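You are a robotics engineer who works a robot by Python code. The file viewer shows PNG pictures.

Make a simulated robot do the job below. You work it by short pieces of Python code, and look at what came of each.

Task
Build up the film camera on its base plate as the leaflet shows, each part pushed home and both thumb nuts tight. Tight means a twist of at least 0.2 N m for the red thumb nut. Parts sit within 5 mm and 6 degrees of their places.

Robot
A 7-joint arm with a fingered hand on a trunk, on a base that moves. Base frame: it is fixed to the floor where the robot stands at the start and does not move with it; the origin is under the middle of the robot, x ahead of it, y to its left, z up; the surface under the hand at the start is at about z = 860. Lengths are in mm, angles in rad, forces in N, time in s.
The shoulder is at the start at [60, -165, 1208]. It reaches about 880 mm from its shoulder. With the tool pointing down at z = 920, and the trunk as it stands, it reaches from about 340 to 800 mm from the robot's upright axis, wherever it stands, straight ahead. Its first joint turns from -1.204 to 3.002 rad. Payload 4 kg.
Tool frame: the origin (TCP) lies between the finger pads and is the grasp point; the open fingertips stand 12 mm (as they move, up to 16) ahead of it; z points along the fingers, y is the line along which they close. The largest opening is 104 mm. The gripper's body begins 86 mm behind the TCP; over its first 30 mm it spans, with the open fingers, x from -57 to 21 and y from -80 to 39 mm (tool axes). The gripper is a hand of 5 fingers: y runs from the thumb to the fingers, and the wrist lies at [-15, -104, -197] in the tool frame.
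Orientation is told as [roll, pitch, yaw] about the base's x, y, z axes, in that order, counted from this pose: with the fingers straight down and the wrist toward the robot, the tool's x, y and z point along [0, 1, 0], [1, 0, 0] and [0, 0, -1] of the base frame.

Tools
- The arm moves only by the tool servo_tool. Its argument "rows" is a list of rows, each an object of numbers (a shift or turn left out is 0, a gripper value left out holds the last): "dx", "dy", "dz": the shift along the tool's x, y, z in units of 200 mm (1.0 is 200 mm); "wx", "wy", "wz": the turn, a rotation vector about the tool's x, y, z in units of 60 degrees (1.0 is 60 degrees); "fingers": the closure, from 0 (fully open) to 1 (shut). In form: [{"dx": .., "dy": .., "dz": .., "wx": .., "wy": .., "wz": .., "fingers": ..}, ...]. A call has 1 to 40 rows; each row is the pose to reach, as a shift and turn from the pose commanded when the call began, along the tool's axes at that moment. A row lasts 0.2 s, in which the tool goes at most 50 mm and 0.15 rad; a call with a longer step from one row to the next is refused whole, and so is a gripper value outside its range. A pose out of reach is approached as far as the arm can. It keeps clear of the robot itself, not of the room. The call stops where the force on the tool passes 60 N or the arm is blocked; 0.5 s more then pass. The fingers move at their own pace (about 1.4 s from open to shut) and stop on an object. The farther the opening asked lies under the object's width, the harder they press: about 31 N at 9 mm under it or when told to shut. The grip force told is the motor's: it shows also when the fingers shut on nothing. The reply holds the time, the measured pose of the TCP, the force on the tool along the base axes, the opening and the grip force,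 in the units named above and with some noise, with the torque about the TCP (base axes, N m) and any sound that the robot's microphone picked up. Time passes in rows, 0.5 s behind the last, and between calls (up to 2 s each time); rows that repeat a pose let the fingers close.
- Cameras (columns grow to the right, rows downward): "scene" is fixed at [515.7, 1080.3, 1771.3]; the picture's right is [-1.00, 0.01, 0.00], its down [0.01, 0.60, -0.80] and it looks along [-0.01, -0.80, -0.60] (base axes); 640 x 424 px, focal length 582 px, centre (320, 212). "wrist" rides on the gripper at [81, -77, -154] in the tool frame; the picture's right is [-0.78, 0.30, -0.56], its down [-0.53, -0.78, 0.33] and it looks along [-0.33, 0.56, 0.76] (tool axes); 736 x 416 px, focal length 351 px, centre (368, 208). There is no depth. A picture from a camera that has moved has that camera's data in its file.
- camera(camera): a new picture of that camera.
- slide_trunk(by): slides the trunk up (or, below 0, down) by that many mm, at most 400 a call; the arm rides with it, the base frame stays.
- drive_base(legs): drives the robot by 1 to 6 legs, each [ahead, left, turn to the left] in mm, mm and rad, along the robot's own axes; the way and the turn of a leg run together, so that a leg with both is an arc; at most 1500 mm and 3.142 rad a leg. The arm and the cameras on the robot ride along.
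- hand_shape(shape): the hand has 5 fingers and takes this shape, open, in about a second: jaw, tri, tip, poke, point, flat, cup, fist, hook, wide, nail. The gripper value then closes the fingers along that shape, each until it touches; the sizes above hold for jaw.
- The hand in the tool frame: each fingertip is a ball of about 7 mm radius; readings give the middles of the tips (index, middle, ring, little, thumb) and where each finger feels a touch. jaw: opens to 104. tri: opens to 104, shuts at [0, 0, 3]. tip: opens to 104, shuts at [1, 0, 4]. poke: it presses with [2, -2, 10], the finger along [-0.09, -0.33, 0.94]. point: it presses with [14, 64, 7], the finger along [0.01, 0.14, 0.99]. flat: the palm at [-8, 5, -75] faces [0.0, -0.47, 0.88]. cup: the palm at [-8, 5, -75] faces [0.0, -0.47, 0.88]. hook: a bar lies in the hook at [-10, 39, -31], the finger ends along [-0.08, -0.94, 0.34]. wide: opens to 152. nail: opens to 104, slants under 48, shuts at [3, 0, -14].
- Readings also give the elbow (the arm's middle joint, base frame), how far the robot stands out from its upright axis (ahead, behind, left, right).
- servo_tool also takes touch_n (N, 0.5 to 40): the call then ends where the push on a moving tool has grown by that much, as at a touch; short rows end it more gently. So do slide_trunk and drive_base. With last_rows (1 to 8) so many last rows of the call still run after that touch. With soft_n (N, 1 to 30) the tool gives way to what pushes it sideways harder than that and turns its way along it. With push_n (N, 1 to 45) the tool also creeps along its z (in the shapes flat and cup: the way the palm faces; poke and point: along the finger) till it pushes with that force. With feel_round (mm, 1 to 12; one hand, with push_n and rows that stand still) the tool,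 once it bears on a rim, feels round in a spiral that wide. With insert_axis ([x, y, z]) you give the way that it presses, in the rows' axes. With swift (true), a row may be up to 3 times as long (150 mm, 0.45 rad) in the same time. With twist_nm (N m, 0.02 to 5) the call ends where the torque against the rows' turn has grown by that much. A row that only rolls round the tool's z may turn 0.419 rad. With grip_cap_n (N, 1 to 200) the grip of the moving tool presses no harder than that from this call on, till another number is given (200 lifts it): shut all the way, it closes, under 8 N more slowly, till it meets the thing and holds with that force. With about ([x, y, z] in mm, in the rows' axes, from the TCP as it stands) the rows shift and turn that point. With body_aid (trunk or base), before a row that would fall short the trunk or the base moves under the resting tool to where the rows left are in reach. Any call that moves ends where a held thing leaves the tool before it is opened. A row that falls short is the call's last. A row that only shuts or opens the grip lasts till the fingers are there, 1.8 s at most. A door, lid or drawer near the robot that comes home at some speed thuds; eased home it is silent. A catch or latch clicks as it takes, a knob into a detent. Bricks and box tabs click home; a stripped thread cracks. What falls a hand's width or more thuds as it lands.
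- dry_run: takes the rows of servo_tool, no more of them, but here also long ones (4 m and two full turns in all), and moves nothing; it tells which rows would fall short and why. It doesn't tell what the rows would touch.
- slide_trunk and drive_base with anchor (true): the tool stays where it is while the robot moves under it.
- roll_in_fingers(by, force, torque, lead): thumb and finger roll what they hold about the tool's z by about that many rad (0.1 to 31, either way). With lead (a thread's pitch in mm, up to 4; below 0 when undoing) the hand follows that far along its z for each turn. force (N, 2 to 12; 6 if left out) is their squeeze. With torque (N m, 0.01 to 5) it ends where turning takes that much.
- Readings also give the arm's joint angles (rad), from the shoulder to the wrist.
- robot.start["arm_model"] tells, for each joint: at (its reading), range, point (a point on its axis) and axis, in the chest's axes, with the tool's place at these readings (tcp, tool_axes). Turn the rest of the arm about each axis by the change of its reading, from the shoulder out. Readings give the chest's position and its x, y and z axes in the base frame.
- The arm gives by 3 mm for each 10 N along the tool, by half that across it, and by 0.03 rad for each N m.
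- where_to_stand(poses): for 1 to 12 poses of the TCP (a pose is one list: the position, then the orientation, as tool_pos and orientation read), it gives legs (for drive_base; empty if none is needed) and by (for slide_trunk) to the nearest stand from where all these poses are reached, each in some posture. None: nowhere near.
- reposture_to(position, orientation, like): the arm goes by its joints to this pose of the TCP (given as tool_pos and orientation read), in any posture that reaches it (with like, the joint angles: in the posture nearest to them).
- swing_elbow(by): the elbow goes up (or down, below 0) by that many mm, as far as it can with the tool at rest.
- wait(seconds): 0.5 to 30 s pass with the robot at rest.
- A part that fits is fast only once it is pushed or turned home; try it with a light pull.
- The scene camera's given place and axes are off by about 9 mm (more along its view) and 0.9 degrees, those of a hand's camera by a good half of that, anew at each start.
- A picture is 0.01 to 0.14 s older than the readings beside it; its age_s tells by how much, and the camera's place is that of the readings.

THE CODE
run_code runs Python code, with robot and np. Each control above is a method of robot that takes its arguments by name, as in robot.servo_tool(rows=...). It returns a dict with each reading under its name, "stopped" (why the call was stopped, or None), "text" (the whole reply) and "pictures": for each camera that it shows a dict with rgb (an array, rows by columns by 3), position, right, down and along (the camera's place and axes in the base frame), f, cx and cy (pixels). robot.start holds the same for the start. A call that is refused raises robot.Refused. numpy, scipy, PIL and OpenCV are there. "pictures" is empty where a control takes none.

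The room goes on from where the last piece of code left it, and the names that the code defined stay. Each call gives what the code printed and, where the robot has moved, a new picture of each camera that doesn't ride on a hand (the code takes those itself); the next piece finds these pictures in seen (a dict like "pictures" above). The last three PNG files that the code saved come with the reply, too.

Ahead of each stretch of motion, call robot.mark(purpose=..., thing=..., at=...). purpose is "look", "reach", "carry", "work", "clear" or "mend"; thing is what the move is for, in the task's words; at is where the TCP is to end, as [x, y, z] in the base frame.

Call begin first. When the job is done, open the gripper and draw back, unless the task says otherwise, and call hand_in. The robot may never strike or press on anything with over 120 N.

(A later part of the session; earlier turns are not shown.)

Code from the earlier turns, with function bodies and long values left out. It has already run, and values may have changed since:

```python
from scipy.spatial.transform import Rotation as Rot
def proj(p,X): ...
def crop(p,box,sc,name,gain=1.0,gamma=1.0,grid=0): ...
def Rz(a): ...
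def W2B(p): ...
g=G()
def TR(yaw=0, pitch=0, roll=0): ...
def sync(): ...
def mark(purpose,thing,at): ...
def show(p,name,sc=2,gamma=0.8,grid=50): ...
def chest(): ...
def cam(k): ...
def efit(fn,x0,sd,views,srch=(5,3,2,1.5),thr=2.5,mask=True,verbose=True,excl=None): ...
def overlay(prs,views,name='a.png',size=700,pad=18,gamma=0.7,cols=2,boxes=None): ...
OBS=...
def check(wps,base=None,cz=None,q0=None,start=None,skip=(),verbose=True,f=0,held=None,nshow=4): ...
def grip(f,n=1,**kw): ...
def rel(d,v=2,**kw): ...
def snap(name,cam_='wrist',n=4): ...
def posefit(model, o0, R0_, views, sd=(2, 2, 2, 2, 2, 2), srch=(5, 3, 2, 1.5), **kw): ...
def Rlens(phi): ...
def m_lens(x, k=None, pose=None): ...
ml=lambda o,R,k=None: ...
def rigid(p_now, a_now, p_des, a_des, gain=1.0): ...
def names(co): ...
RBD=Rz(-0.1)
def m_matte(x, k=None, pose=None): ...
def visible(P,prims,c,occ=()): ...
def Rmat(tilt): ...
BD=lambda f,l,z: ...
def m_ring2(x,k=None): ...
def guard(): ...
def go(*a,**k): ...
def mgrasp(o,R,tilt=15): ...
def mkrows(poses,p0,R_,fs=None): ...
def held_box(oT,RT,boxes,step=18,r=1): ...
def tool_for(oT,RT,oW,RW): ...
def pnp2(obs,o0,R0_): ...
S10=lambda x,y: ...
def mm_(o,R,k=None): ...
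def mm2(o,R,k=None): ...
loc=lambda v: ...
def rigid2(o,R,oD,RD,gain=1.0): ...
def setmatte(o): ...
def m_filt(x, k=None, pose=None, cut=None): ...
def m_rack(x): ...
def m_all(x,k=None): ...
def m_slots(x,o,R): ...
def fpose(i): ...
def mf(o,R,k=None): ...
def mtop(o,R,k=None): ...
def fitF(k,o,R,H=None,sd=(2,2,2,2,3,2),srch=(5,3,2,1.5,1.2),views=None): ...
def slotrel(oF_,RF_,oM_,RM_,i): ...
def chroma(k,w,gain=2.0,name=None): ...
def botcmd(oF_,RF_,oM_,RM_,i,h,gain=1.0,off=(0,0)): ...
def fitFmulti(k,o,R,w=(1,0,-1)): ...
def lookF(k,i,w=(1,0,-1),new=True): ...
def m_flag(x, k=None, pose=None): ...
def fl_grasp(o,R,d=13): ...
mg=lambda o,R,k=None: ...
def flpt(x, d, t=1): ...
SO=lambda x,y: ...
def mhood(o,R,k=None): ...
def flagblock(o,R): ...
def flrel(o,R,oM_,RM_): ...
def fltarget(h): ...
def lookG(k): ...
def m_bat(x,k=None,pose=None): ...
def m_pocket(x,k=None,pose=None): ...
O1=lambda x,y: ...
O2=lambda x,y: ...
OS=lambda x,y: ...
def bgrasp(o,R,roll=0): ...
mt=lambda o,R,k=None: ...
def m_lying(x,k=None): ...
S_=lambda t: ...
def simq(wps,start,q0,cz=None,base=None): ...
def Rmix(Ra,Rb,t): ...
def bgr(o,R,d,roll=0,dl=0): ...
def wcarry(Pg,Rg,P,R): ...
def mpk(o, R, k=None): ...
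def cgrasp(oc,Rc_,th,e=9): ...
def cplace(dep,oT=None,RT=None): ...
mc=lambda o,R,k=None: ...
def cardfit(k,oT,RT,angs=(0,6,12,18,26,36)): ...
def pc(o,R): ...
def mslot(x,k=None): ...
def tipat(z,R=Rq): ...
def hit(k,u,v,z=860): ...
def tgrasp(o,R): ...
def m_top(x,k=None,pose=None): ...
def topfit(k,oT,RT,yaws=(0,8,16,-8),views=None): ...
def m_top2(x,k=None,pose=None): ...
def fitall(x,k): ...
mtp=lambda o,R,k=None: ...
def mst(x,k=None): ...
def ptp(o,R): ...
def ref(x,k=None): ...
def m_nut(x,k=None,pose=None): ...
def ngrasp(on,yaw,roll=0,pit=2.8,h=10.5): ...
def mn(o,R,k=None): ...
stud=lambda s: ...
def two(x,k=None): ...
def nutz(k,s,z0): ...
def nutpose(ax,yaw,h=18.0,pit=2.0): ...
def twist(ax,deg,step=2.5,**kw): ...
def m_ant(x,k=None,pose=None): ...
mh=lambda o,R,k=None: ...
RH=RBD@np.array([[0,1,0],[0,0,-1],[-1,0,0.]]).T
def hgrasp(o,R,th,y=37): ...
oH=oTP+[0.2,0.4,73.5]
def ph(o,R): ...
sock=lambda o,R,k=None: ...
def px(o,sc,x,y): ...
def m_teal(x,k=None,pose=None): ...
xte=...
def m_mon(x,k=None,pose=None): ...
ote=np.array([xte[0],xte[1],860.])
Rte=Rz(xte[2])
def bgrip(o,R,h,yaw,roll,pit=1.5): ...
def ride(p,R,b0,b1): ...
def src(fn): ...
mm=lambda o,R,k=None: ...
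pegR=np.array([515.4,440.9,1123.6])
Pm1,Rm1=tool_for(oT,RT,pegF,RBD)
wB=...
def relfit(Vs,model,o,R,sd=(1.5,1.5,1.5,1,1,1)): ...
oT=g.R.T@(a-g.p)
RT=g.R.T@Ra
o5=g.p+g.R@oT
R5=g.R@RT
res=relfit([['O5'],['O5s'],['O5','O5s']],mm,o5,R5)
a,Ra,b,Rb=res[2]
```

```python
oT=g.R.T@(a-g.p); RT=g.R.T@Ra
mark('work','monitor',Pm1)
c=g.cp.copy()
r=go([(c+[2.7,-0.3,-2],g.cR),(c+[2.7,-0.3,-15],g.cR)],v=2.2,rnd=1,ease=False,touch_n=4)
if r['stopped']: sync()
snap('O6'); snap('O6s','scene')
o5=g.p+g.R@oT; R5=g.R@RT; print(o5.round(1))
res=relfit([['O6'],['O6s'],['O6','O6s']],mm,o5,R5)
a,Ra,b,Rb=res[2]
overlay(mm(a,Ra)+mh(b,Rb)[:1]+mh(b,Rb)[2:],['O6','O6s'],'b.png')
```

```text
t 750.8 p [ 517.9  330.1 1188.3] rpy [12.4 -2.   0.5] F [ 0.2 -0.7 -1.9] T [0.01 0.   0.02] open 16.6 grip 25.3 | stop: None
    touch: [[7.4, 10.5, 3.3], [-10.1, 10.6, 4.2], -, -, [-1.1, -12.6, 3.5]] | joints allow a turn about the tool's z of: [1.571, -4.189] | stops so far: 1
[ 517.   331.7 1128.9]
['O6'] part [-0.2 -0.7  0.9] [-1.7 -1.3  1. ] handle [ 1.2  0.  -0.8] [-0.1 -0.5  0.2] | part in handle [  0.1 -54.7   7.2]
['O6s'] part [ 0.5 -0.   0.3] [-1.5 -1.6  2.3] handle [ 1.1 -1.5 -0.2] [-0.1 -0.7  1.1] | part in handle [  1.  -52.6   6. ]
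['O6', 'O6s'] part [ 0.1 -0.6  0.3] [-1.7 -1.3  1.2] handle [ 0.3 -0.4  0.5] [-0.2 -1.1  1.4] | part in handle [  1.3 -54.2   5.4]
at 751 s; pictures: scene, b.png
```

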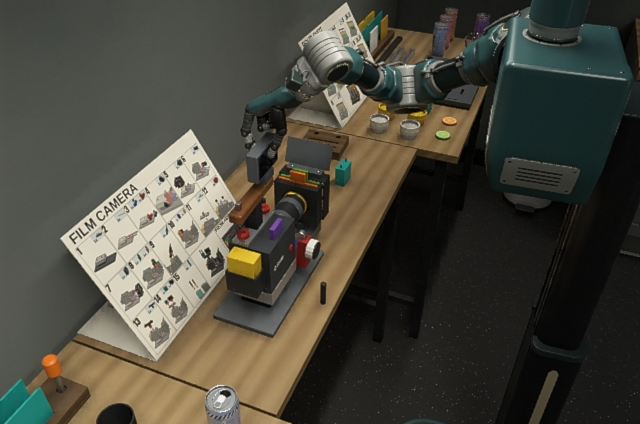

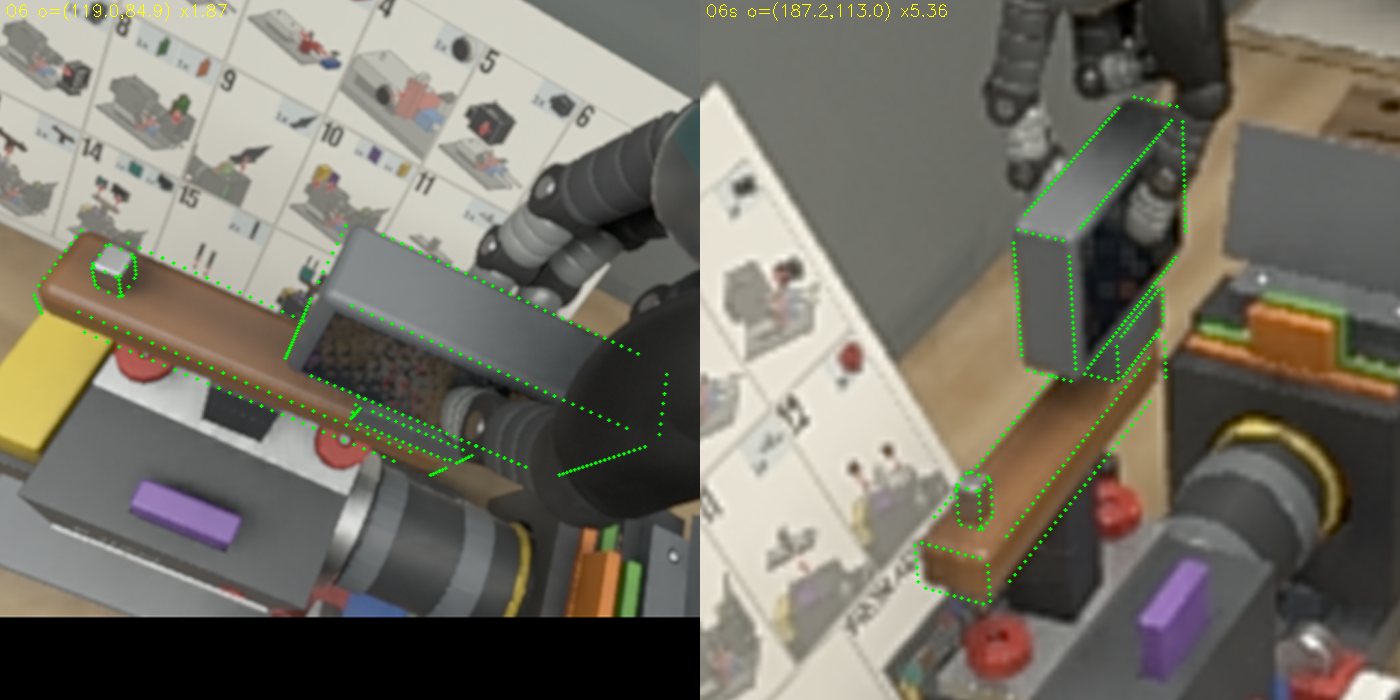

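```python
r=rel([-0.4,0,-13],v=2,touch_n=12)
if r['stopped']: sync()
snap('O7'); snap('O7s','scene')
o5=g.p+g.R@oT; R5=g.R@RT; print(o5.round(1))
res=relfit([['O7'],['O7s'],['O7','O7s']],mm,o5,R5)
a,Ra,b,Rb=res[2]
overlay(mm(a,Ra)+mh(b,Rb)[:1]+mh(b,Rb)[2:],['O7','O7s'],'b.png')
```

```text
t 752.8 p [ 519.4  327.8 1186.3] rpy [12.6 -2.   0.1] F [-0.  -0.2  1.8] T [0.   0.07 0.01] open 16.1 grip 25.0 | stop: stopped in row 7: the force on the tool changed by as much as was asked; the commanded pose now lies on the row's line, as far along as the tool got
    touch: [[8.5, 10.2, 3.5], [-7.1, 11.0, 2.7], -, -, [0.8, -12.7, 3.3]] | joints allow a turn about the tool's z of: [1.571, -4.189] | stops so far: 1 | stopped in row 7: the force on the tool changed by as much as was asked; the commanded pose now lies on the row's line, as far along as the tool got
    tips [8.7, 14.4, 3.2] [-0.4, -18.0, 2.9] [[8.5, 10.2, 3.5], [-7.1, 11.0, 2.7], None, None, [0.8, -12.7, 3.3]]
[ 518.5  329.6 1126.9]
['O7'] part [-1.9  0.4  1.1] [-1.2 -1.2  1.9] handle [ 0.7 -0.2 -0.7] [ 0.  -0.3 -0.1] | part in handle [  0.4 -55.6   5.3]
['O7s'] part [ 0.1  0.2 -0.5] [-0.9 -1.8  3. ] handle [ 1.2 -1.1 -0.2] [-0.2 -0.6  1.2] | part in handle [  1.9 -54.9   3.3]
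['O7', 'O7s'] part [-1.4  0.8  0.1] [-1.  -1.1  2.4] handle [-0.  -0.5  0.4] [-0. -1.  1.] | part in handle [  1.6 -54.8   3.2]
at 753 s; pictures: scene, b.png
```

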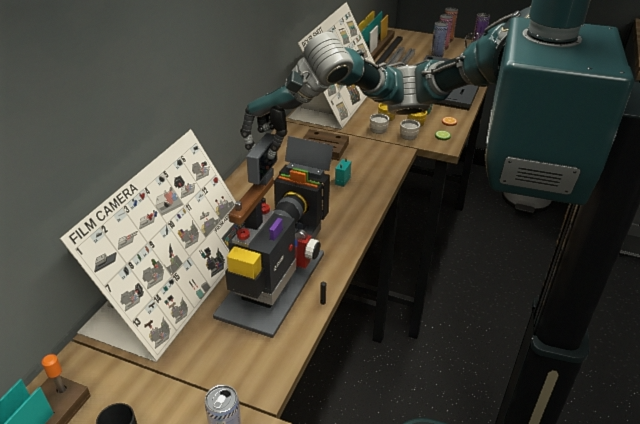

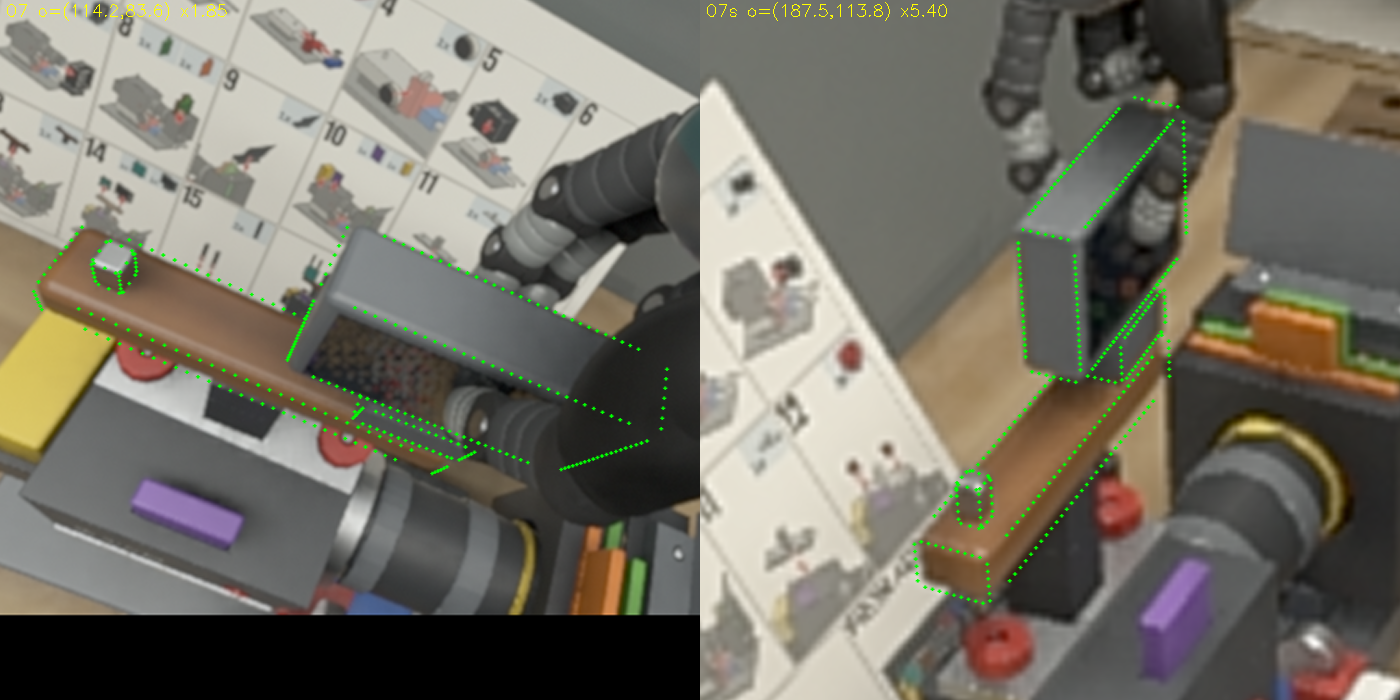

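```python
p=cam('O7'); u=proj(p,np.array([[501.5,331,1124]]))[0]; print(u)
crop(p,(int(u[0])-55,int(u[1])-40,int(u[0])+55,int(u[1])+40),10,'a.png',gamma=0.6)
p=cam('O7s'); u=proj(p,np.array([[501.5,331,1124]]))[0]; print(u)
crop(p,(int(u[0])-35,int(u[1])-30,int(u[0])+35,int(u[1])+30),14,'b.png',gamma=0.6)
print([ (l['t'],l['stopped'],l.get('sound')) for l in g.log[-3:]])
```

```text
[328.95617519 324.42832944]
[270.4540153  181.08603829]
[(748.8, None, None), (750.8, None, None), (752.8, "stopped in row 7: the force on the tool changed by as much as was asked; the commanded pose now lies on the row's line, as far along as the tool got", None)]
at 753 s; pictures: a.png, b.png
```

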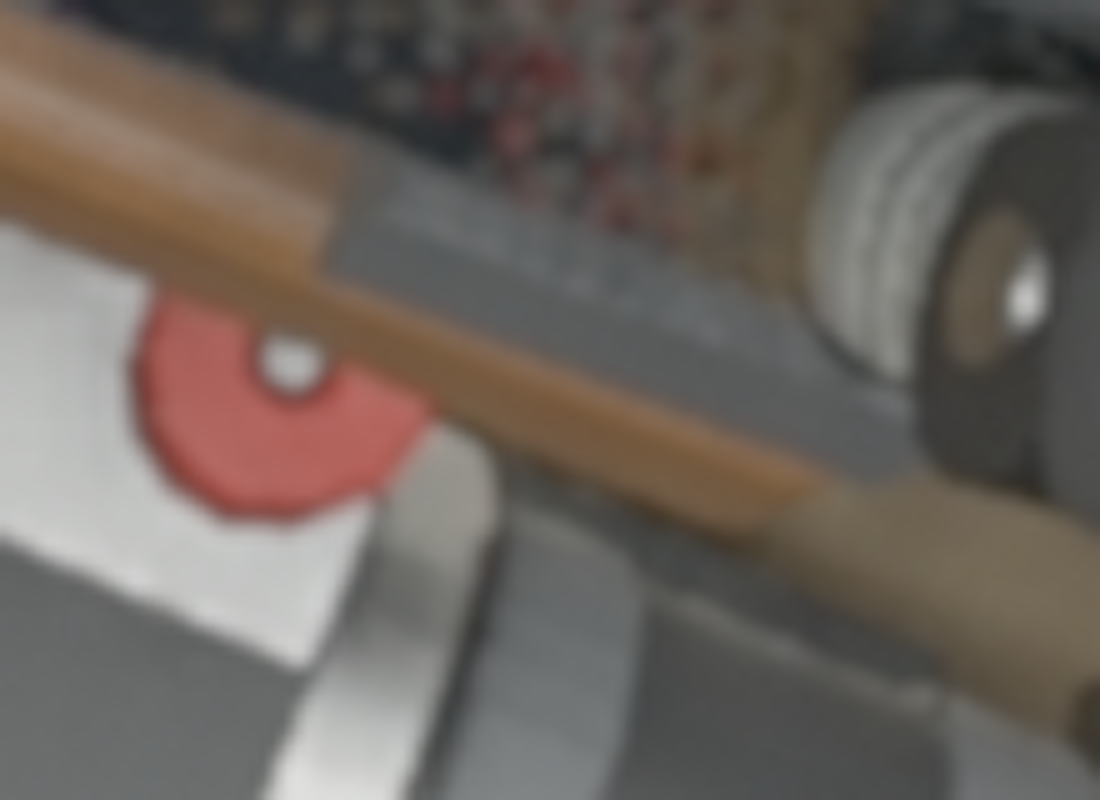

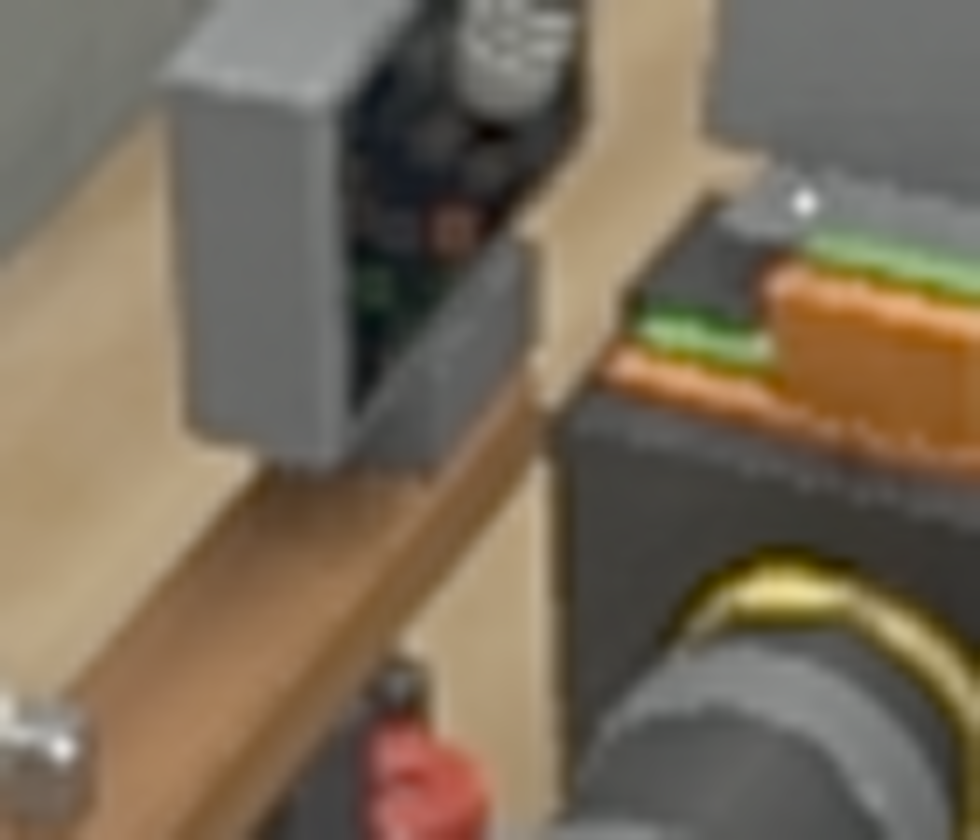

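```python
z0=g.p[2]
r=rel([-0.8,0.8,-10],v=1.6,touch_n=19)
if r['stopped']: sync()
print(g.p[2]-z0)
snap('O8'); snap('O8s','scene')
o5=g.p+g.R@oT; R5=g.R@RT; print(o5.round(1))
res=relfit([['O8'],['O8s'],['O8','O8s']],mm,o5,R5)
a,Ra,b,Rb=res[2]
overlay(mm(a,Ra)+mh(b,Rb)[:1]+mh(b,Rb)[2:],['O8','O8s'],'b.png')
```

```text
t 755.1 p [ 518.   328.1 1185.6] rpy [12.7 -1.9 -0. ] F [-0.3 -2.6  3.5] T [ 0.   -0.01  0.  ] open 16.0 grip 25.4 | stop: stopped in row 7: the force on the tool changed by as much as was asked; the commanded pose now lies on the row's line, as far along as the tool got
    touch: [[9.2, 11.2, 4.2], [-6.8, 11.3, 4.0], -, -, [0.7, -12.6, 3.1]] | joints allow a turn about the tool's z of: [1.571, -4.189] | stops so far: 1 | stopped in row 7: the force on the tool changed by as much as was asked; the commanded pose now lies on the row's line, as far along as the tool got
    tips [8.8, 14.8, 3.6] [-0.4, -18.0, 2.9] [[9.2, 11.2, 4.2], [-6.8, 11.3, 4.0], None, None, [0.7, -12.6, 3.1]]
-0.7000000000000455
[ 517.1  330.  1126.2]
['O8'] part [-0.5  1.   1.4] [-1.2 -1.   2.2] handle [ 1.5  0.4 -1.3] [-0.2  0.3  1.4] | part in handle [ -0.5 -55.2   5.5]
['O8s'] part [ 2.2  0.5 -0.2] [-1.  -1.3  2.9] handle [ 1.1 -1.1 -0.3] [-0.  -0.7  1.2] | part in handle [  2.6 -54.1   3. ]
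['O8', 'O8s'] part [-0.1  1.5  0.8] [-0.9 -1.   2.7] handle [ 1.3  0.2 -0.4] [-0.  -0.   1.5] | part in handle [  0.2 -54.5   4. ]
at 755 s; pictures: scene, b.png
```

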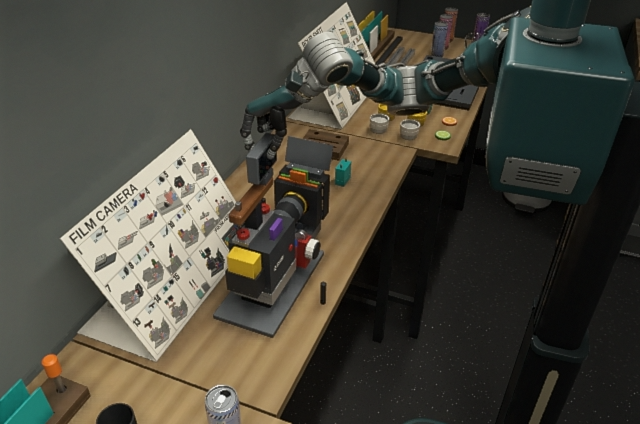

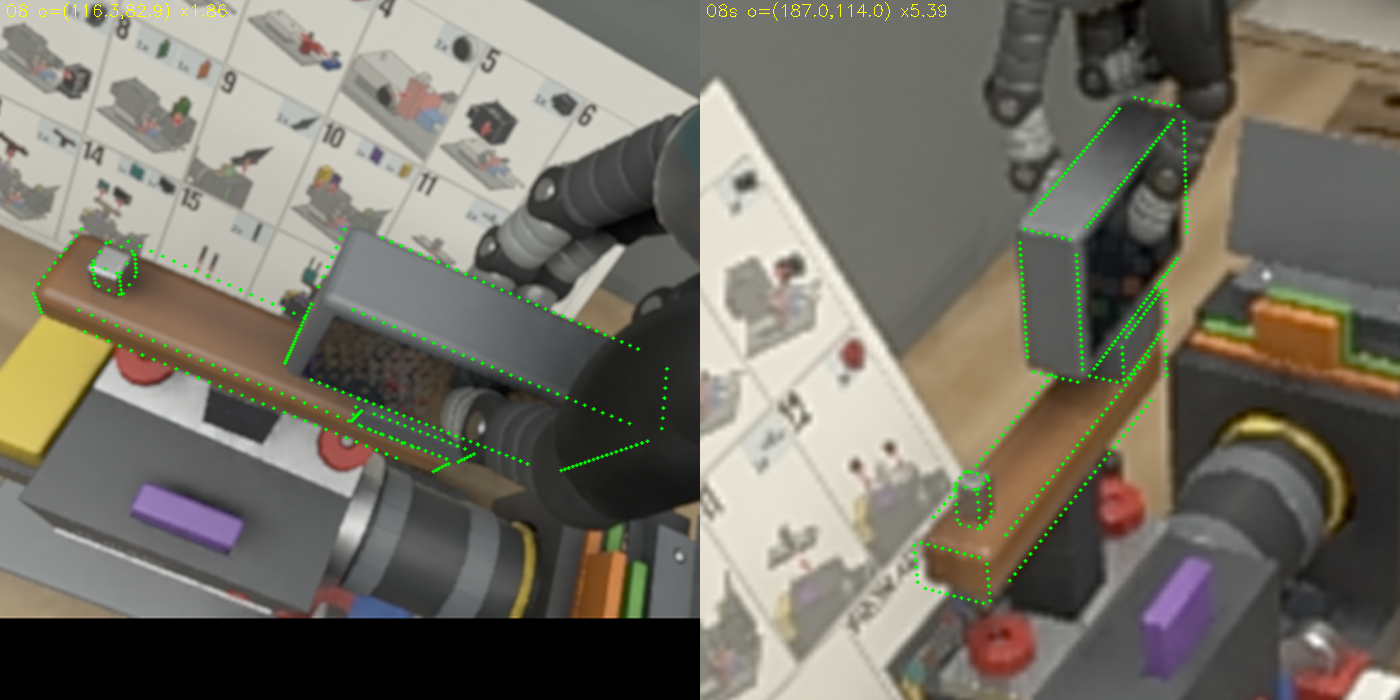

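```python
oMon=np.array([515.8,331,1125.5])
OBS['mon']=(oMon,RBD,[-12,-48,18],[12,48,79.5]); OBS['monf']=(oMon,RBD,[-14,-20,0],[14,20,18])
print(xte.round(2))
P0,R0t=bgrip(ote,Rte,36,0,12); P1,R1t=bgrip(pegR+[0,0,2],RBD,36,0,12); print(P0.round(1),P1.round(1))
wC=[(g.cp+[0,0,42],g.cR),(np.array([505,230,1225.]),Rmix(g.cR,R0t,0.3)),(np.array([490,-30,1170.]),R0t),(P0+[0,0,60],R0t)]
q=check(wC,f=0.55,nshow=5)
print(simq(wC,(g.cp,g.cR),g.q))
q=check([(P0,R0t)],start=wC[-1],q0=q,f=0.5)
oT=R0t.T@(ote-P0); RT=R0t.T@Rte
hb=held_box(oT,RT,[([-14,-26,0],[14,26,55])],step=12)
for wD in ([(P0+[0,0,25],R0t),(P0+[30,0,130],R0t),(np.array([610,130,1190.]),R1t),(np.array([600,400,1235.]),R1t),(P1+[0,0,28],R1t)],
           [(P0+[0,0,25],R0t),(P0+[10,20,230],R0t),(np.array([560,150,1225.]),R1t),(np.array([590,300,1225.]),R1t),(np.array([580,430,1200.]),R1t),(P1+[0,0,28],R1t)],
           [(P0+[0,0,25],R0t),(P0+[0,20,230],R0t),(np.array([515,200,1265.]),R1t),(np.array([515,400,1265.]),R1t),(P1+[0,0,28],R1t)],
           [(P0+[0,0,25],R0t),(P0+[-20,20,200],R0t),(np.array([440,150,1200.]),R1t),(np.array([435,400,1200.]),R1t),(P1+[0,0,28],R1t)]):
    check(wD,start=(P0,R0t),q0=q,f=0.75,held=hb,skip=('teal','tealp'),nshow=4); print(simq(wD+[(P1,R1t)],(P0,R0t),q))
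```

```text
[495.88 -94.19  -1.86  51.5   27.6   54.8   17.9   11.     2.4 ]
[496.8 -94.9 899.4] [ 516.3  440.2 1165. ]
ik err 0.000 margin (0.26, 4) q [-0.24  1.01  0.04  1.52  1.24 -0.66  0.01] elbow [  76. -138. 1231.]
    arm [('mon', 58, 22, 0.0), ('tealp', 103, 22, 0.96), ('teal', 111, 22, 0.96), ('monf', 119, 22, 0.0), ('flag', 126, 9, 0.0)]
    hand [('mon', 8, 52, 0.0), ('tealp', 32, 52, 0.96), ('teal', 35, 13, 0.96), ('monf', 43, 52, 0.0), ('pegF', 50, 52, 0.0)]
(array([-2.39179044e-01,  9.96423250e-01,  5.06891986e-02,  1.51779084e+00,
        1.23191025e+00, -6.69607261e-01, -9.59431099e-04]), {'err': np.float64(0.0), 'm': np.float64(0.26), 'j': 4, 'step': np.float64(0.32), 'q2': np.float64(1.47), 'q6': np.float64(0.67), 'n': 20})
ik err 0.000 margin (0.93, 1) q [-0.15  0.9  -0.06  1.35  1.27 -0.59 -0.16] elbow [  87. -116. 1199.]
    arm [('tealp', 48, 22, 0.75), ('teal', 53, 22, 0.75), ('table', 102, 22, 0.75), ('rack', 118, 22, 0.75)]
    hand [('teal', 10, 52, 0.5), ('tealp', 11, 31, 0.75), ('table', 26, 13, 0.75), ('rack', 65, 44, 0.75)]
ik err 0.000 margin (0.22, 6) q [ 0.87  0.2  -0.89  1.93  0.34 -1.79  1.19] elbow [ 342.  125. 1204.]
    arm [('mon', 58, 22, 0.97), ('flag', 66, 6, 0.97), ('table', 113, 22, 0.0), ('flagb', 117, 6, 0.97)]
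    hand [('mon', 18, 44, 0.97), ('table', 37, 13, 0.0), ('pegR', 42, 13, 0.97), ('handle', 57, 13, 0.97)]
    held [('table', 11, 0, 0.0), ('pegR', 13, 35, 0.97), ('mon', 23, 0, 0.88), ('handle', 30, 0, 0.97)]
(array([ 0.82493643,  0.21582255, -0.91752809,  1.91826167,  0.30544508,
       -1.72984069,  1.19358957]), {'err': np.float64(0.0), 'm': np.float64(0.23), 'j': 6, 'step': np.float64(0.11), 'q2': np.float64(1.11), 'q6': np.float64(0.59), 'n': 26})
ik err 0.000 margin (0.24, 6) q [ 0.93  0.24 -0.95  1.93  0.4  -1.76  1.26] elbow [ 352.  113. 1220.]
    arm [('mon', 56, 22, 0.91), ('flag', 72, 6, 0.97), ('table', 114, 22, 0.0), ('monf', 122, 22, 0.91)]
    hand [('mon', 18, 44, 0.97), ('table', 37, 13, 0.0), ('pegR', 42, 13, 0.97), ('handle', 57, 13, 0.97)]
    held [('table', 11, 0, 0.0), ('pegR', 13, 35, 0.97), ('handle', 30, 0, 0.97), ('mon', 32, 0, 0.91)]
(array([ 0.88080103,  0.25469696, -0.9815251 ,  1.91825739,  0.36085655,
       -1.70674448,  1.2610862 ]), {'err': np.float64(0.0), 'm': np.float64(0.27), 'j': 6, 'step': np.float64(0.28), 'q2': np.float64(1.43), 'q6': np.float64(0.59), 'n': 27})
ik err 0.500 margin (0.02, 1) q [-1.13  2.55  1.11  2.    0.96 -1.1   2.05] elbow [ 355.    2. 1527.]
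    arm [('mon', 58, 22, 0.97), ('table', 113, 22, 0.0), ('monf', 123, 22, 0.97), ('pegR', 124, 22, 0.97)]
    hand [('mon', 18, 44, 0.97), ('table', 37, 13, 0.0), ('pegR', 42, 13, 0.97), ('handle', 57, 13, 0.97)]
    held [('table', 11, 0, 0.0), ('mon', 11, 5, 0.89), ('pegR', 13, 35, 0.97), ('handle', 30, 0, 0.97)]
(array([-1.13192   ,  2.54563   ,  1.05471885,  2.00073834,  0.89248194,
       -1.07450453,  2.11964863]), {'err': np.float64(0.562), 'm': np.float64(0.02), 'j': 1, 'step': np.float64(0.28), 'q2': np.float64(2.55), 'q6': np.float64(0.59), 'n': 26})
ik err 0.500 margin (0.02, 1) q [-1.13  2.55  1.11  2.    0.96 -1.1   2.05] elbow [ 355.    2. 1527.]
    arm [('mon', 58, 22, 0.97), ('table', 113, 22, 0.0), ('monf', 123, 22, 0.97), ('pegR', 124, 22, 0.97)]
    hand [('mon', 17, 44, 0.91), ('table', 37, 13, 0.0), ('pegR', 41, 13, 0.94), ('handle', 57, 13, 0.97)]
    held [('table', 11, 0, 0.0), ('pegR', 13, 35, 0.97), ('mon', 24, 10, 0.91), ('flag', 25, 65, 0.47)]
(array([-1.13192   ,  2.54563   ,  1.05471885,  2.00073834,  0.89248194,
       -1.07450453,  2.11964863]), {'err': np.float64(0.562), 'm': np.float64(0.02), 'j': 1, 'step': np.float64(0.35), 'q2': np.float64(2.55), 'q6': np.float64(0.59), 'n': 26})
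at 755 s; pictures: none, as the robot has not moved
```

```python
for wC in ([(g.cp+[0,0,42],g.cR),(np.array([590,170,1200.]),Rmix(g.cR,R0t,0.3)),(np.array([540,-60,1060.]),R0t),(P0+[0,0,60],R0t)],
           [(g.cp+[0,0,40],g.cR),(np.array([560,220,1205.]),Rmix(g.cR,R0t,0.3)),(np.array([560,20,1140.]),R0t),(P0+[5,0,120],R0t),(P0+[0,0,60],R0t)]):
    q=check(wC,f=0.55,nshow=5); print(simq(wC,(g.cp,g.cR),g.q))
qT=np.array([0.82,0.216,-0.918,1.918,0.305,-1.73,1.19])
print('place')
for l in (458.7,422.9):
  for yaw in (-30,-15,0,15,30,45):
    out=[]
    for roll,pit in ((0,0),(8,0),(12,0),(18,0),(0,-10),(8,-10)):
        Rt=TR(yaw,pit,roll); P=np.array([515.6,l,1180+42+16.])-Rt@[0,-1,3.4]
        q,info=simq([(P,Rt)],(P1,R1t),qT); out.append((float(info['err']),float(info['m']),info['j']))
    print(l,yaw,out)
```

```text
ik err 0.000 margin (0.28, 6) q [-0.14  1.27 -0.36  1.52  1.4  -0.38  0.15] elbow [ 107. -170. 1303.]
    arm [('mon', 58, 22, 0.0), ('tealp', 103, 22, 0.96), ('teal', 111, 22, 0.96), ('monf', 120, 22, 0.0), ('flag', 123, 22, 0.46)]
    hand [('mon', 4, 52, 0.12), ('tealp', 32, 52, 0.96), ('teal', 35, 13, 0.96), ('monf', 43, 52, 0.0), ('flag', 44, 52, 0.42)]
(array([-0.1389209 ,  1.27297246, -0.35556853,  1.51784465,  1.40149892,
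       -0.38233681,  0.14699845]), {'err': np.float64(0.0), 'm': np.float64(0.28), 'j': 6, 'step': np.float64(0.11), 'q2': np.float64(1.34), 'q6': np.float64(0.38), 'n': 19})
ik err 0.000 margin (0.28, 6) q [-0.13  1.28 -0.37  1.52  1.4  -0.38  0.15] elbow [ 108. -171. 1304.]
    arm [('mon', 58, 22, 0.0), ('tealp', 103, 22, 0.96), ('teal', 111, 22, 0.96), ('monf', 120, 22, 0.0), ('flag', 126, 9, 0.0)]
    hand [('mon', 1, 52, 0.12), ('tealp', 32, 52, 0.96), ('teal', 35, 13, 0.96), ('monf', 43, 52, 0.0), ('flag', 48, 52, 0.38)]
(array([-0.13738916,  1.27415619, -0.35843813,  1.51782408,  1.40233571,
       -0.38102143,  0.14754181]), {'err': np.float64(0.0), 'm': np.float64(0.28), 'j': 6, 'step': np.float64(0.13), 'q2': np.float64(1.45), 'q6': np.float64(0.38), 'n': 19})
place
458.7 -30 [(0.0, 0.02, 6), (0.0, 0.02, 6), (0.0, 0.02, 6), (0.0, 0.02, 6), (0.0, 0.02, 6), (0.0, 0.02, 6)]
458.7 -15 [(0.0, 0.02, 6), (0.0, 0.02, 6), (0.0, 0.02, 6), (0.0, 0.04, 6), (0.0, 0.02, 6), (0.0, 0.02, 6)]
458.7 0 [(0.0, 0.02, 6), (0.0, 0.07, 6), (0.0, 0.12, 6), (0.0, 0.18, 6), (0.0, 0.02, 6), (0.0, 0.03, 6)]
458.7 15 [(0.0, 0.14, 6), (0.0, 0.22, 6), (0.0, 0.26, 6), (0.0, 0.28, 6), (0.0, 0.08, 6), (0.0, 0.14, 6)]
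458.7 30 [(0.0, 0.28, 6), (0.0, 0.28, 6), (0.0, 0.28, 6), (0.0, 0.28, 6), (0.0, 0.18, 6), (0.0, 0.23, 6)]
458.7 45 [(0.0, 0.28, 6), (0.0, 0.28, 6), (0.0, 0.28, 6), (0.0, 0.28, 6), (0.0, 0.27, 6), (0.0, 0.28, 6)]
422.9 -30 [(0.0, 0.02, 6), (0.0, 0.02, 6), (0.0, 0.02, 6), (0.0, 0.02, 6), (0.0, 0.02, 6), (0.0, 0.02, 6)]
422.9 -15 [(0.0, 0.02, 6), (0.0, 0.02, 6), (0.0, 0.02, 6), (0.0, 0.03, 6), (0.0, 0.02, 6), (0.0, 0.02, 6)]
422.9 0 [(0.0, 0.02, 6), (0.0, 0.07, 6), (0.0, 0.11, 6), (0.0, 0.18, 6), (0.0, 0.02, 6), (0.0, 0.03, 6)]
422.9 15 [(0.0, 0.13, 6), (0.0, 0.21, 6), (0.0, 0.25, 6), (0.0, 0.28, 6), (0.0, 0.07, 6), (0.0, 0.13, 6)]
422.9 30 [(0.0, 0.27, 6), (0.0, 0.28, 6), (0.0, 0.28, 6), (0.0, 0.28, 6), (0.0, 0.17, 6), (0.0, 0.22, 6)]
422.9 45 [(0.0, 0.28, 6), (0.0, 0.28, 6), (0.0, 0.28, 6), (0.0, 0.28, 6), (0.0, 0.25, 6), (0.0, 0.28, 6)]
at 755 s; pictures: none, as the robot has not moved
```

```python
c=g.cp.copy(); Rc=g.cR.copy()
wC=[(c+[-1,-8,30],Rc),(c+[0,-75,42],Rc),(np.array([575,130,1195.]),Rmix(Rc,R0t,0.5)),(np.array([540,-60,1060.]),R0t),(P0+[0,0,60],R0t)]
q=check(wC,f=0.5,nshow=5); print(simq(wC,(g.cp,g.cR),g.q))
go(wC,v=38,dry=True)
mark('clear','monitor',wC[1][0])
r=grip(0.52,n=1)
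sync()
snap('O9'); snap('O9s','scene')
res=relfit([['O9'],['O9s'],['O9','O9s']],mm,a,Ra)
a,Ra,b,Rb=res[2]
overlay(mm(a,Ra)+mh(b,Rb)[:1]+mh(b,Rb)[2:],['O9','O9s'],'b.png')
```

```text
ik err 0.000 margin (0.3, 6) q [-0.16  1.26 -0.32  1.52  1.39 -0.4   0.14] elbow [ 104. -169. 1298.]
    arm [('mon', 58, 22, 0.0), ('tealp', 103, 22, 0.96), ('teal', 111, 22, 0.96), ('monf', 119, 22, 0.0), ('flag', 127, 9, 0.0)]
    hand [('mon', 11, 52, 0.0), ('tealp', 34, 52, 0.96), ('teal', 36, 13, 0.96), ('monf', 44, 52, 0.0), ('pegF', 50, 52, 0.0)]
(array([-0.16003316,  1.25463737, -0.31382789,  1.51783571,  1.38965804,
       -0.40257816,  0.13759801]), {'err': np.float64(0.0), 'm': np.float64(0.3), 'j': 6, 'step': np.float64(0.11), 'q2': np.float64(1.33), 'q6': np.float64(0.4), 'n': 19})
18 rows: every row is in reach
fingertips at the last pose, as now bent (base frame): [[440.0, -277.0, 959.0], [433.0, -291.0, 956.0], [402.0, -311.0, 1021.0], [395.0, -323.0, 1023.0], [406.0, -271.0, 958.0]]
t 757.8 p [ 518.3  327.7 1187.3] rpy [12.7 -1.8  0. ] F [ 0.6  0.2 -0.8] T [ 0.03 -0.02 -0.03] open 50.3 grip 0.0 | stop: None
    mean force: [-0.02, -0.55, -0.05] | joints allow a turn about the tool's z of: [1.571, -4.189] | stops so far: 1
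['O9'] part [-1.1 -1.   1. ] [-1.1 -0.9  0.9] handle [ 2.2 -0.4 -2.8] [0.1 0.1 1.1] | part in handle [ -1.8 -54.9   7.5]
['O9s'] part [0.4 0.2 0.2] [ 0.3 -2.   3.4] handle [ 1.7 -1.9  0.6] [ 0.  -0.4  1.5] | part in handle [  0.1 -52.3   3.2]
['O9', 'O9s'] part [-0.5 -2.2  0.1] [-0.6 -0.9  1.2] handle [ 1.2 -1.   0.6] [ 0.6 -0.3  1.6] | part in handle [ -0.3 -55.5   3.2]
at 758 s; pictures: scene, b.png
```

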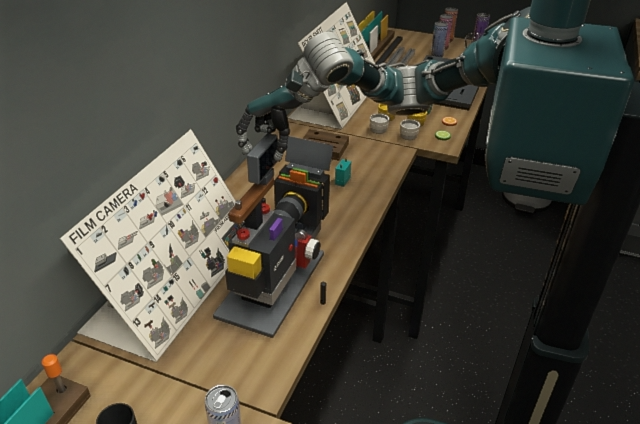

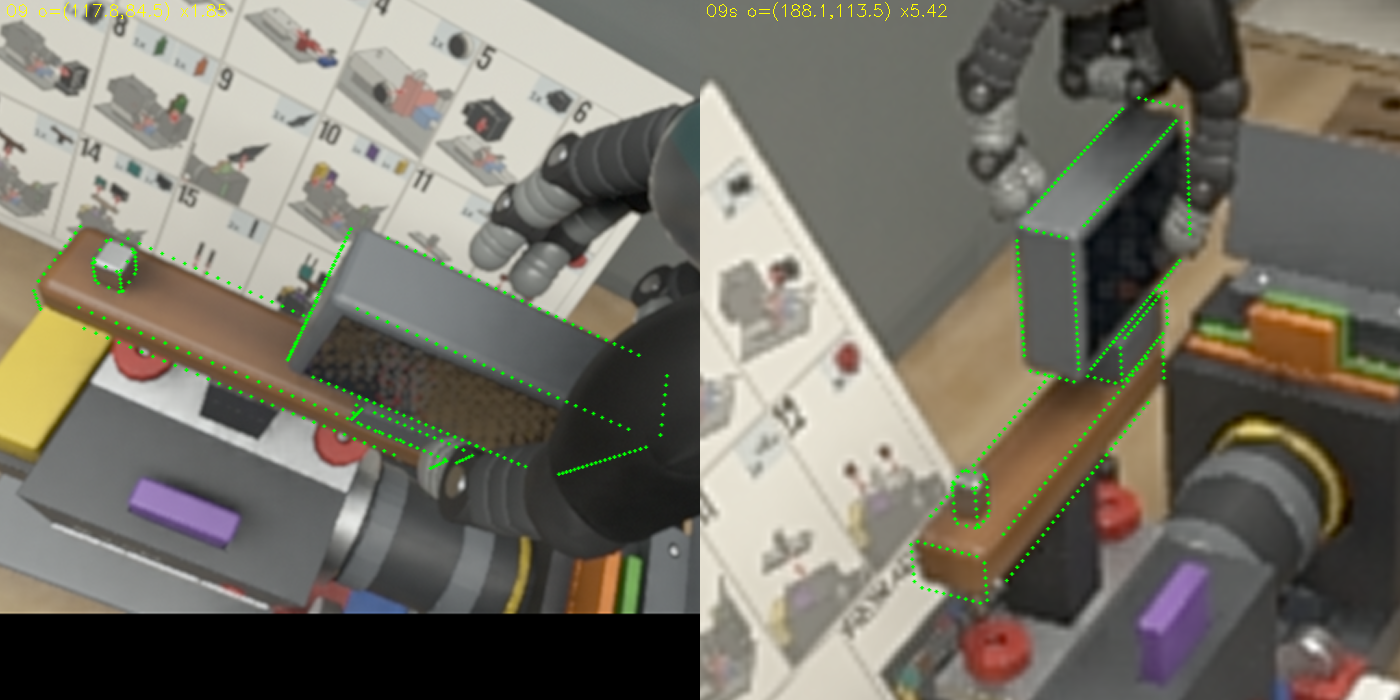

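```python
for i,l in enumerate(g.log):
    t=l['text']
    ls=[x for x in t.split('\n') if any(w in x.lower() for w in('sound','click','snap','thud','crack'))]
    if ls: print(i,l['t'],W2B(l['tool_pos']).round(),l['force'],ls,(l['stopped'] or '')[:50])
```

```text
64 160.8 [418. 304. 954.] [-3.7, 1.1, -0.3] ['heard: snap'] stopped in row 10: the force on the tool changed b
83 203.1 [ 498.  236. 1000.] [-2.5, -5.7, -0.6] ['heard: snap'] stopped in row 4: the force on the tool changed by
135 325.9 [ 439.  -22. 1173.] [-1.0, 0.2, 1.0] ['heard: thud'] stopped in row 10: the held thing left the tool; t
151 369.6 [ 498.  466. 1022.] [-3.8, 0.3, 1.5] ['heard: snap'] stopped in row 5: the force on the tool changed by
at 758 s; pictures: none, as the robot has not moved
```

```python
c=g.cp.copy(); Rc=g.cR.copy()
wC=[(c+[-1,-8,30],Rc),(c+[0,-75,42],Rc),(np.array([575,130,1195.]),Rmix(Rc,R0t,0.5)),(np.array([540,-60,1060.]),R0t),(P0+[0,0,60],R0t)]
mark('reach','transmitter',P0)
r=go(wC,f=0.48,v=38,w=0.12)
snap('Q1'); snap('Q1s','scene')
show(cam('Q1'),'a.png')
overlay(m_teal(xte),['Q1','Q1s'],'b.png')
```

```text
t 762.4 p [496.7 -98.4 959.4] rpy [11.6 -1.4 -1.5] F [ 0.6  0.7 -0.6] T [ 0.01 -0.03  0.  ] open 53.5 grip 0.1 | stop: None
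    joints allow a turn about the tool's z of: [0.0, 0.0] | stops so far: 1
at 762 s; pictures: scene, a.png, b.png
```

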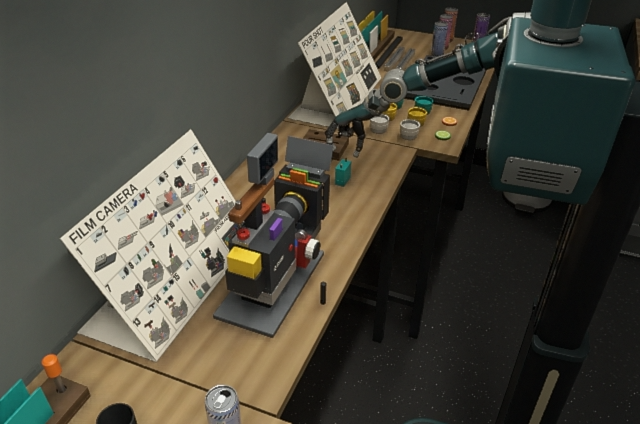

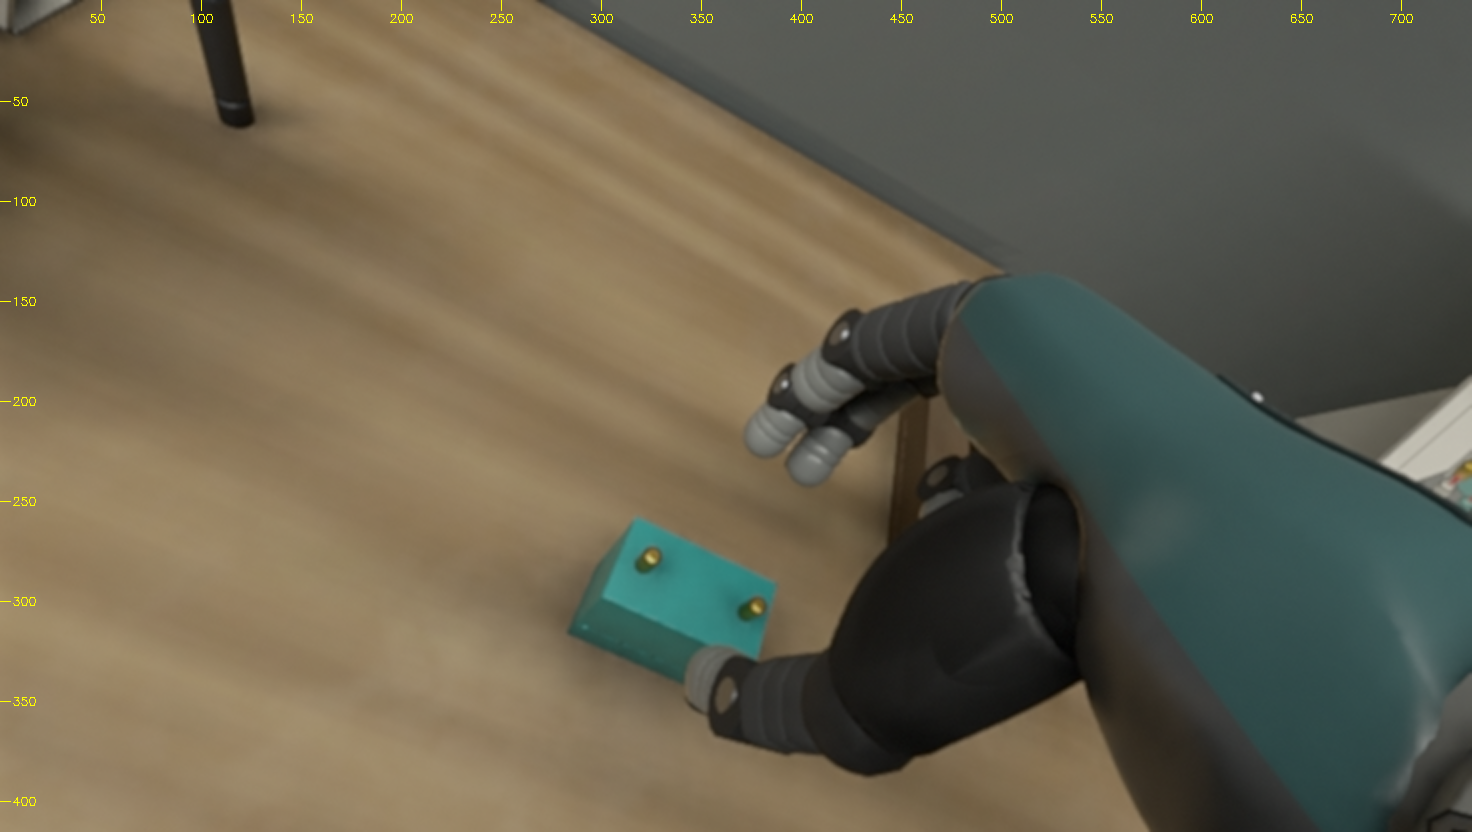

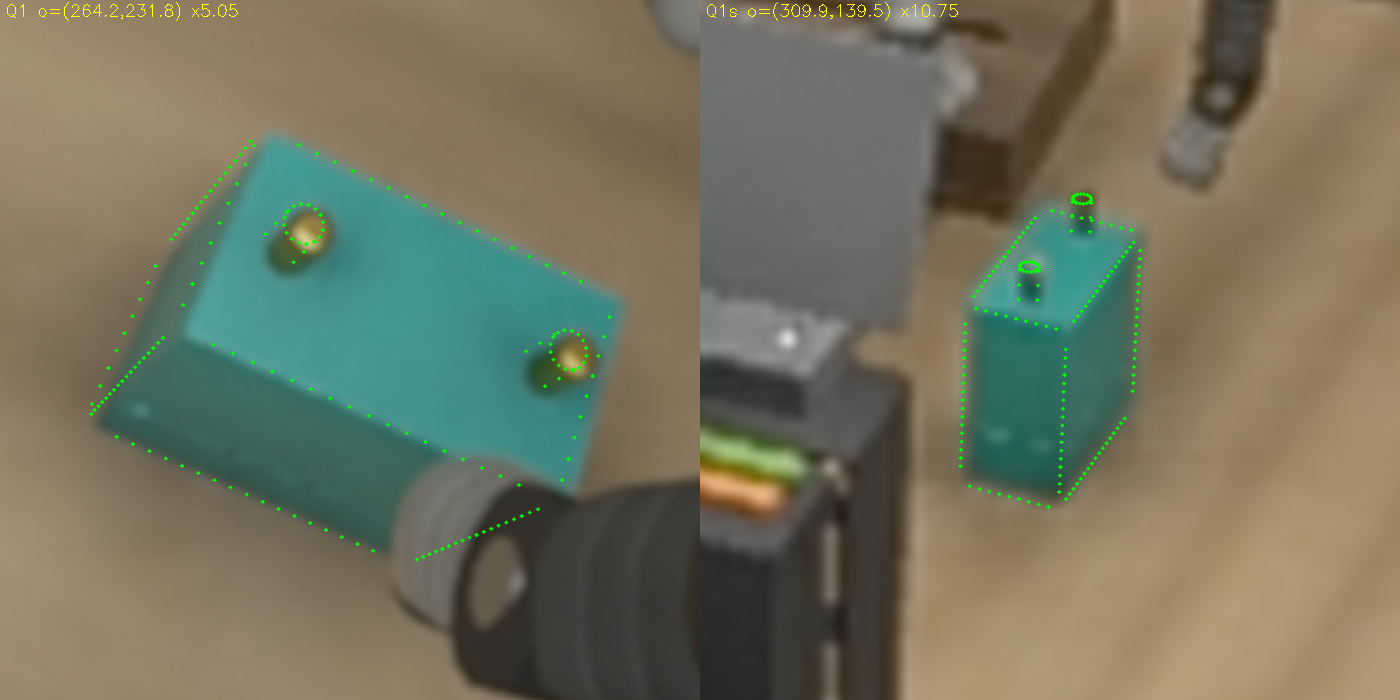

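```python
print(g.q, g.last['elbow'], g.cp.round(1), chest())
x2=efit(m_teal,xte,[2,2,2,1,1,1,0.5,1,0.3],['Q1','Q1s'])
mte=lambda o,R,k=None:m_teal(xte,k,(o,R))
oo,RR=posefit(mte,ote,Rte,['Q1'],sd=(2,2,0.3,0.1,0.1,2)); print(oo.round(1),np.degrees(np.arctan2(RR[1,0],RR[0,0])).round(1))
P0,R0t=bgrip(oo,RR,35,0,12); print(P0.round(1))
check([(P0,R0t)],f=0.5)
go([(P0,R0t)],v=14,dry=True)
```

```text
[-0.145  1.267 -0.335  1.546  1.325 -0.405  0.204] [27.7, -205.0, 1298.9] [496.8 -94.9 959.4] [-8.26599200e-01  3.00454151e+02  1.40860000e+03]
fit [496.04, -95.53, -1.54, 51.42, 27.84, 54.0, 18.22, 11.06, 2.43] 
 +- [0.21, 0.23, 0.38, 0.47, 0.32, 0.61, 0.2, 0.55, 0.13] {'Q1': 139, 'Q1s': 171} rms 0.52
fit [-0.07, -1.3, 0.09, -0.04, -0.05, 0.17] 
 +- [0.24, 0.18, 0.51, 0.17, 0.16, 0.39] {'Q1': 142} rms 0.54
[495.8 -95.5 860.1] -1.7
[496.7 -96.2 898.4]
ik err 0.000 margin (1.01, 4) q [-0.06  1.1  -0.39  1.35  1.45 -0.39 -0.08] elbow [ 109. -146. 1248.]
    arm [('tealp', 47, 22, 0.8), ('teal', 52, 22, 0.8), ('table', 101, 22, 0.8), ('rack', 117, 22, 0.8)]
    hand [('teal', 10, 31, 0.8), ('tealp', 11, 31, 0.8), ('table', 26, 13, 0.8), ('rack', 64, 44, 0.8)]
6 rows: every row is in reach
fingertips at the last pose, as now bent (base frame): [[456.0, -285.0, 897.0], [449.0, -300.0, 893.0], [399.0, -309.0, 948.0], [393.0, -321.0, 951.0], [390.0, -265.0, 894.0]]
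at 762 s; pictures: scene
```

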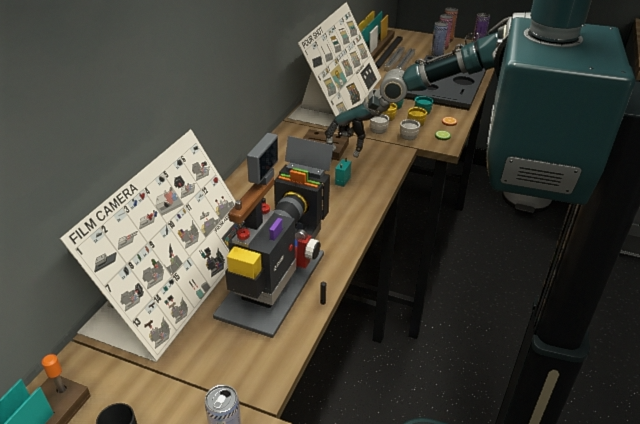

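```python
ote,Rte=np.r_[oo[:2],860],Rz(-1.7); xte=np.array([ote[0],ote[1],-1.7,51.6,27.8,54.6,18.0,11,2.45])
mark('reach','transmitter',P0)
r=go([(P0+[0,1.2,0],R0t)],f=0.54,v=14)
T=np.array(r['fingertips'])@g.R.T+g.p; print(((T-ote)@Rte).round(1))
```

```text
t 763.9 p [497.9 -95.5 897.8] rpy [11.6 -1.4 -1.5] F [ 0.4  0.1 -0.6] T [-0.01 -0.03  0.01] open 48.4 grip 0.0 | stop: None
    joints allow a turn about the tool's z of: [0.0, 0.0] | stops so far: 1
[[ 32.7   9.4  36.4]
 [ 33.8  -7.2  33.2]
 [ -6.5 -35.4  86.6]
 [ -6.9 -49.4  91.4]
 [-29.8   0.7  34.1]]
at 764 s; pictures: scene
```

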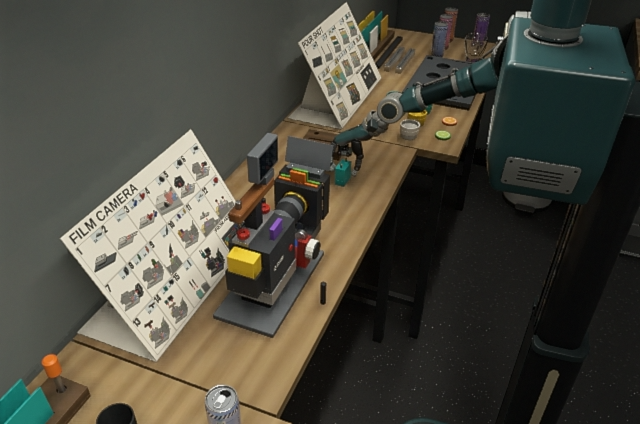

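```python
r=grip(1.0,n=2,grip_cap_n=25)
T=np.array(r['fingertips'])@g.R.T+g.p; print(((T-ote)@Rte).round(1)[[0,1,4]])
Pg,Rg=g.p.copy(),g.R.copy()
mark('carry','transmitter',P1)
if 20<r['opening']<31:
    r=go([(g.cp+[0,0,28],g.cR)],v=14)
    snap('Q3'); snap('Q3s','scene')
    o3=g.p+g.R@Rg.T@(ote-Pg); R3=g.R@Rg.T@Rte
    o4,R4=posefit(mte,o3,R3,['Q3','Q3s'],sd=(1.5,1.5,1.5,1.5,1.5,1.5))
    overlay(mte(o4,R4),['Q3','Q3s'],'b.png')
```

```text
t 765.6 p [497.6 -95.6 897.8] rpy [11.6 -1.4 -1.5] F [-0.1 -0.3 -0.1] T [ 0.02 -0.   -0.02] open 20.7 grip 25.3 | stop: None
    mean force: [-0.02, -0.03, 0.04] | touch: [[9.1, 13.7, 4.3], [-8.8, 12.3, 2.4], -, -, [0.1, -14.5, 3.4]] | joints allow a turn about the tool's z of: [0.0, 0.0] | stops so far: 1
[[ 19.1   9.7  36.1]
 [ 20.2  -7.4  32.3]
 [-16.3   1.1  34.7]]
t 766.9 p [497.8 -96.1 926.5] rpy [11.6 -1.4 -1.5] F [-0.5 -0.3 -0.1] T [ 0.03  0.   -0.01] open 19.9 grip 24.9 | stop: None
    touch: [[8.9, 14.4, 3.2], [-8.6, 14.2, 2.5], -, -, [-0.3, -14.3, 3.4]] | joints allow a turn about the tool's z of: [0.0, 0.0] | stops so far: 1
fit [0.86, 0.1, 0.49, -0.99, 0.16, 0.36] 
 +- [0.36, 0.22, 0.67, 0.29, 0.32, 0.4] {'Q3': 76, 'Q3s': 170} rms 0.62
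at 767 s; pictures: scene, b.png
```

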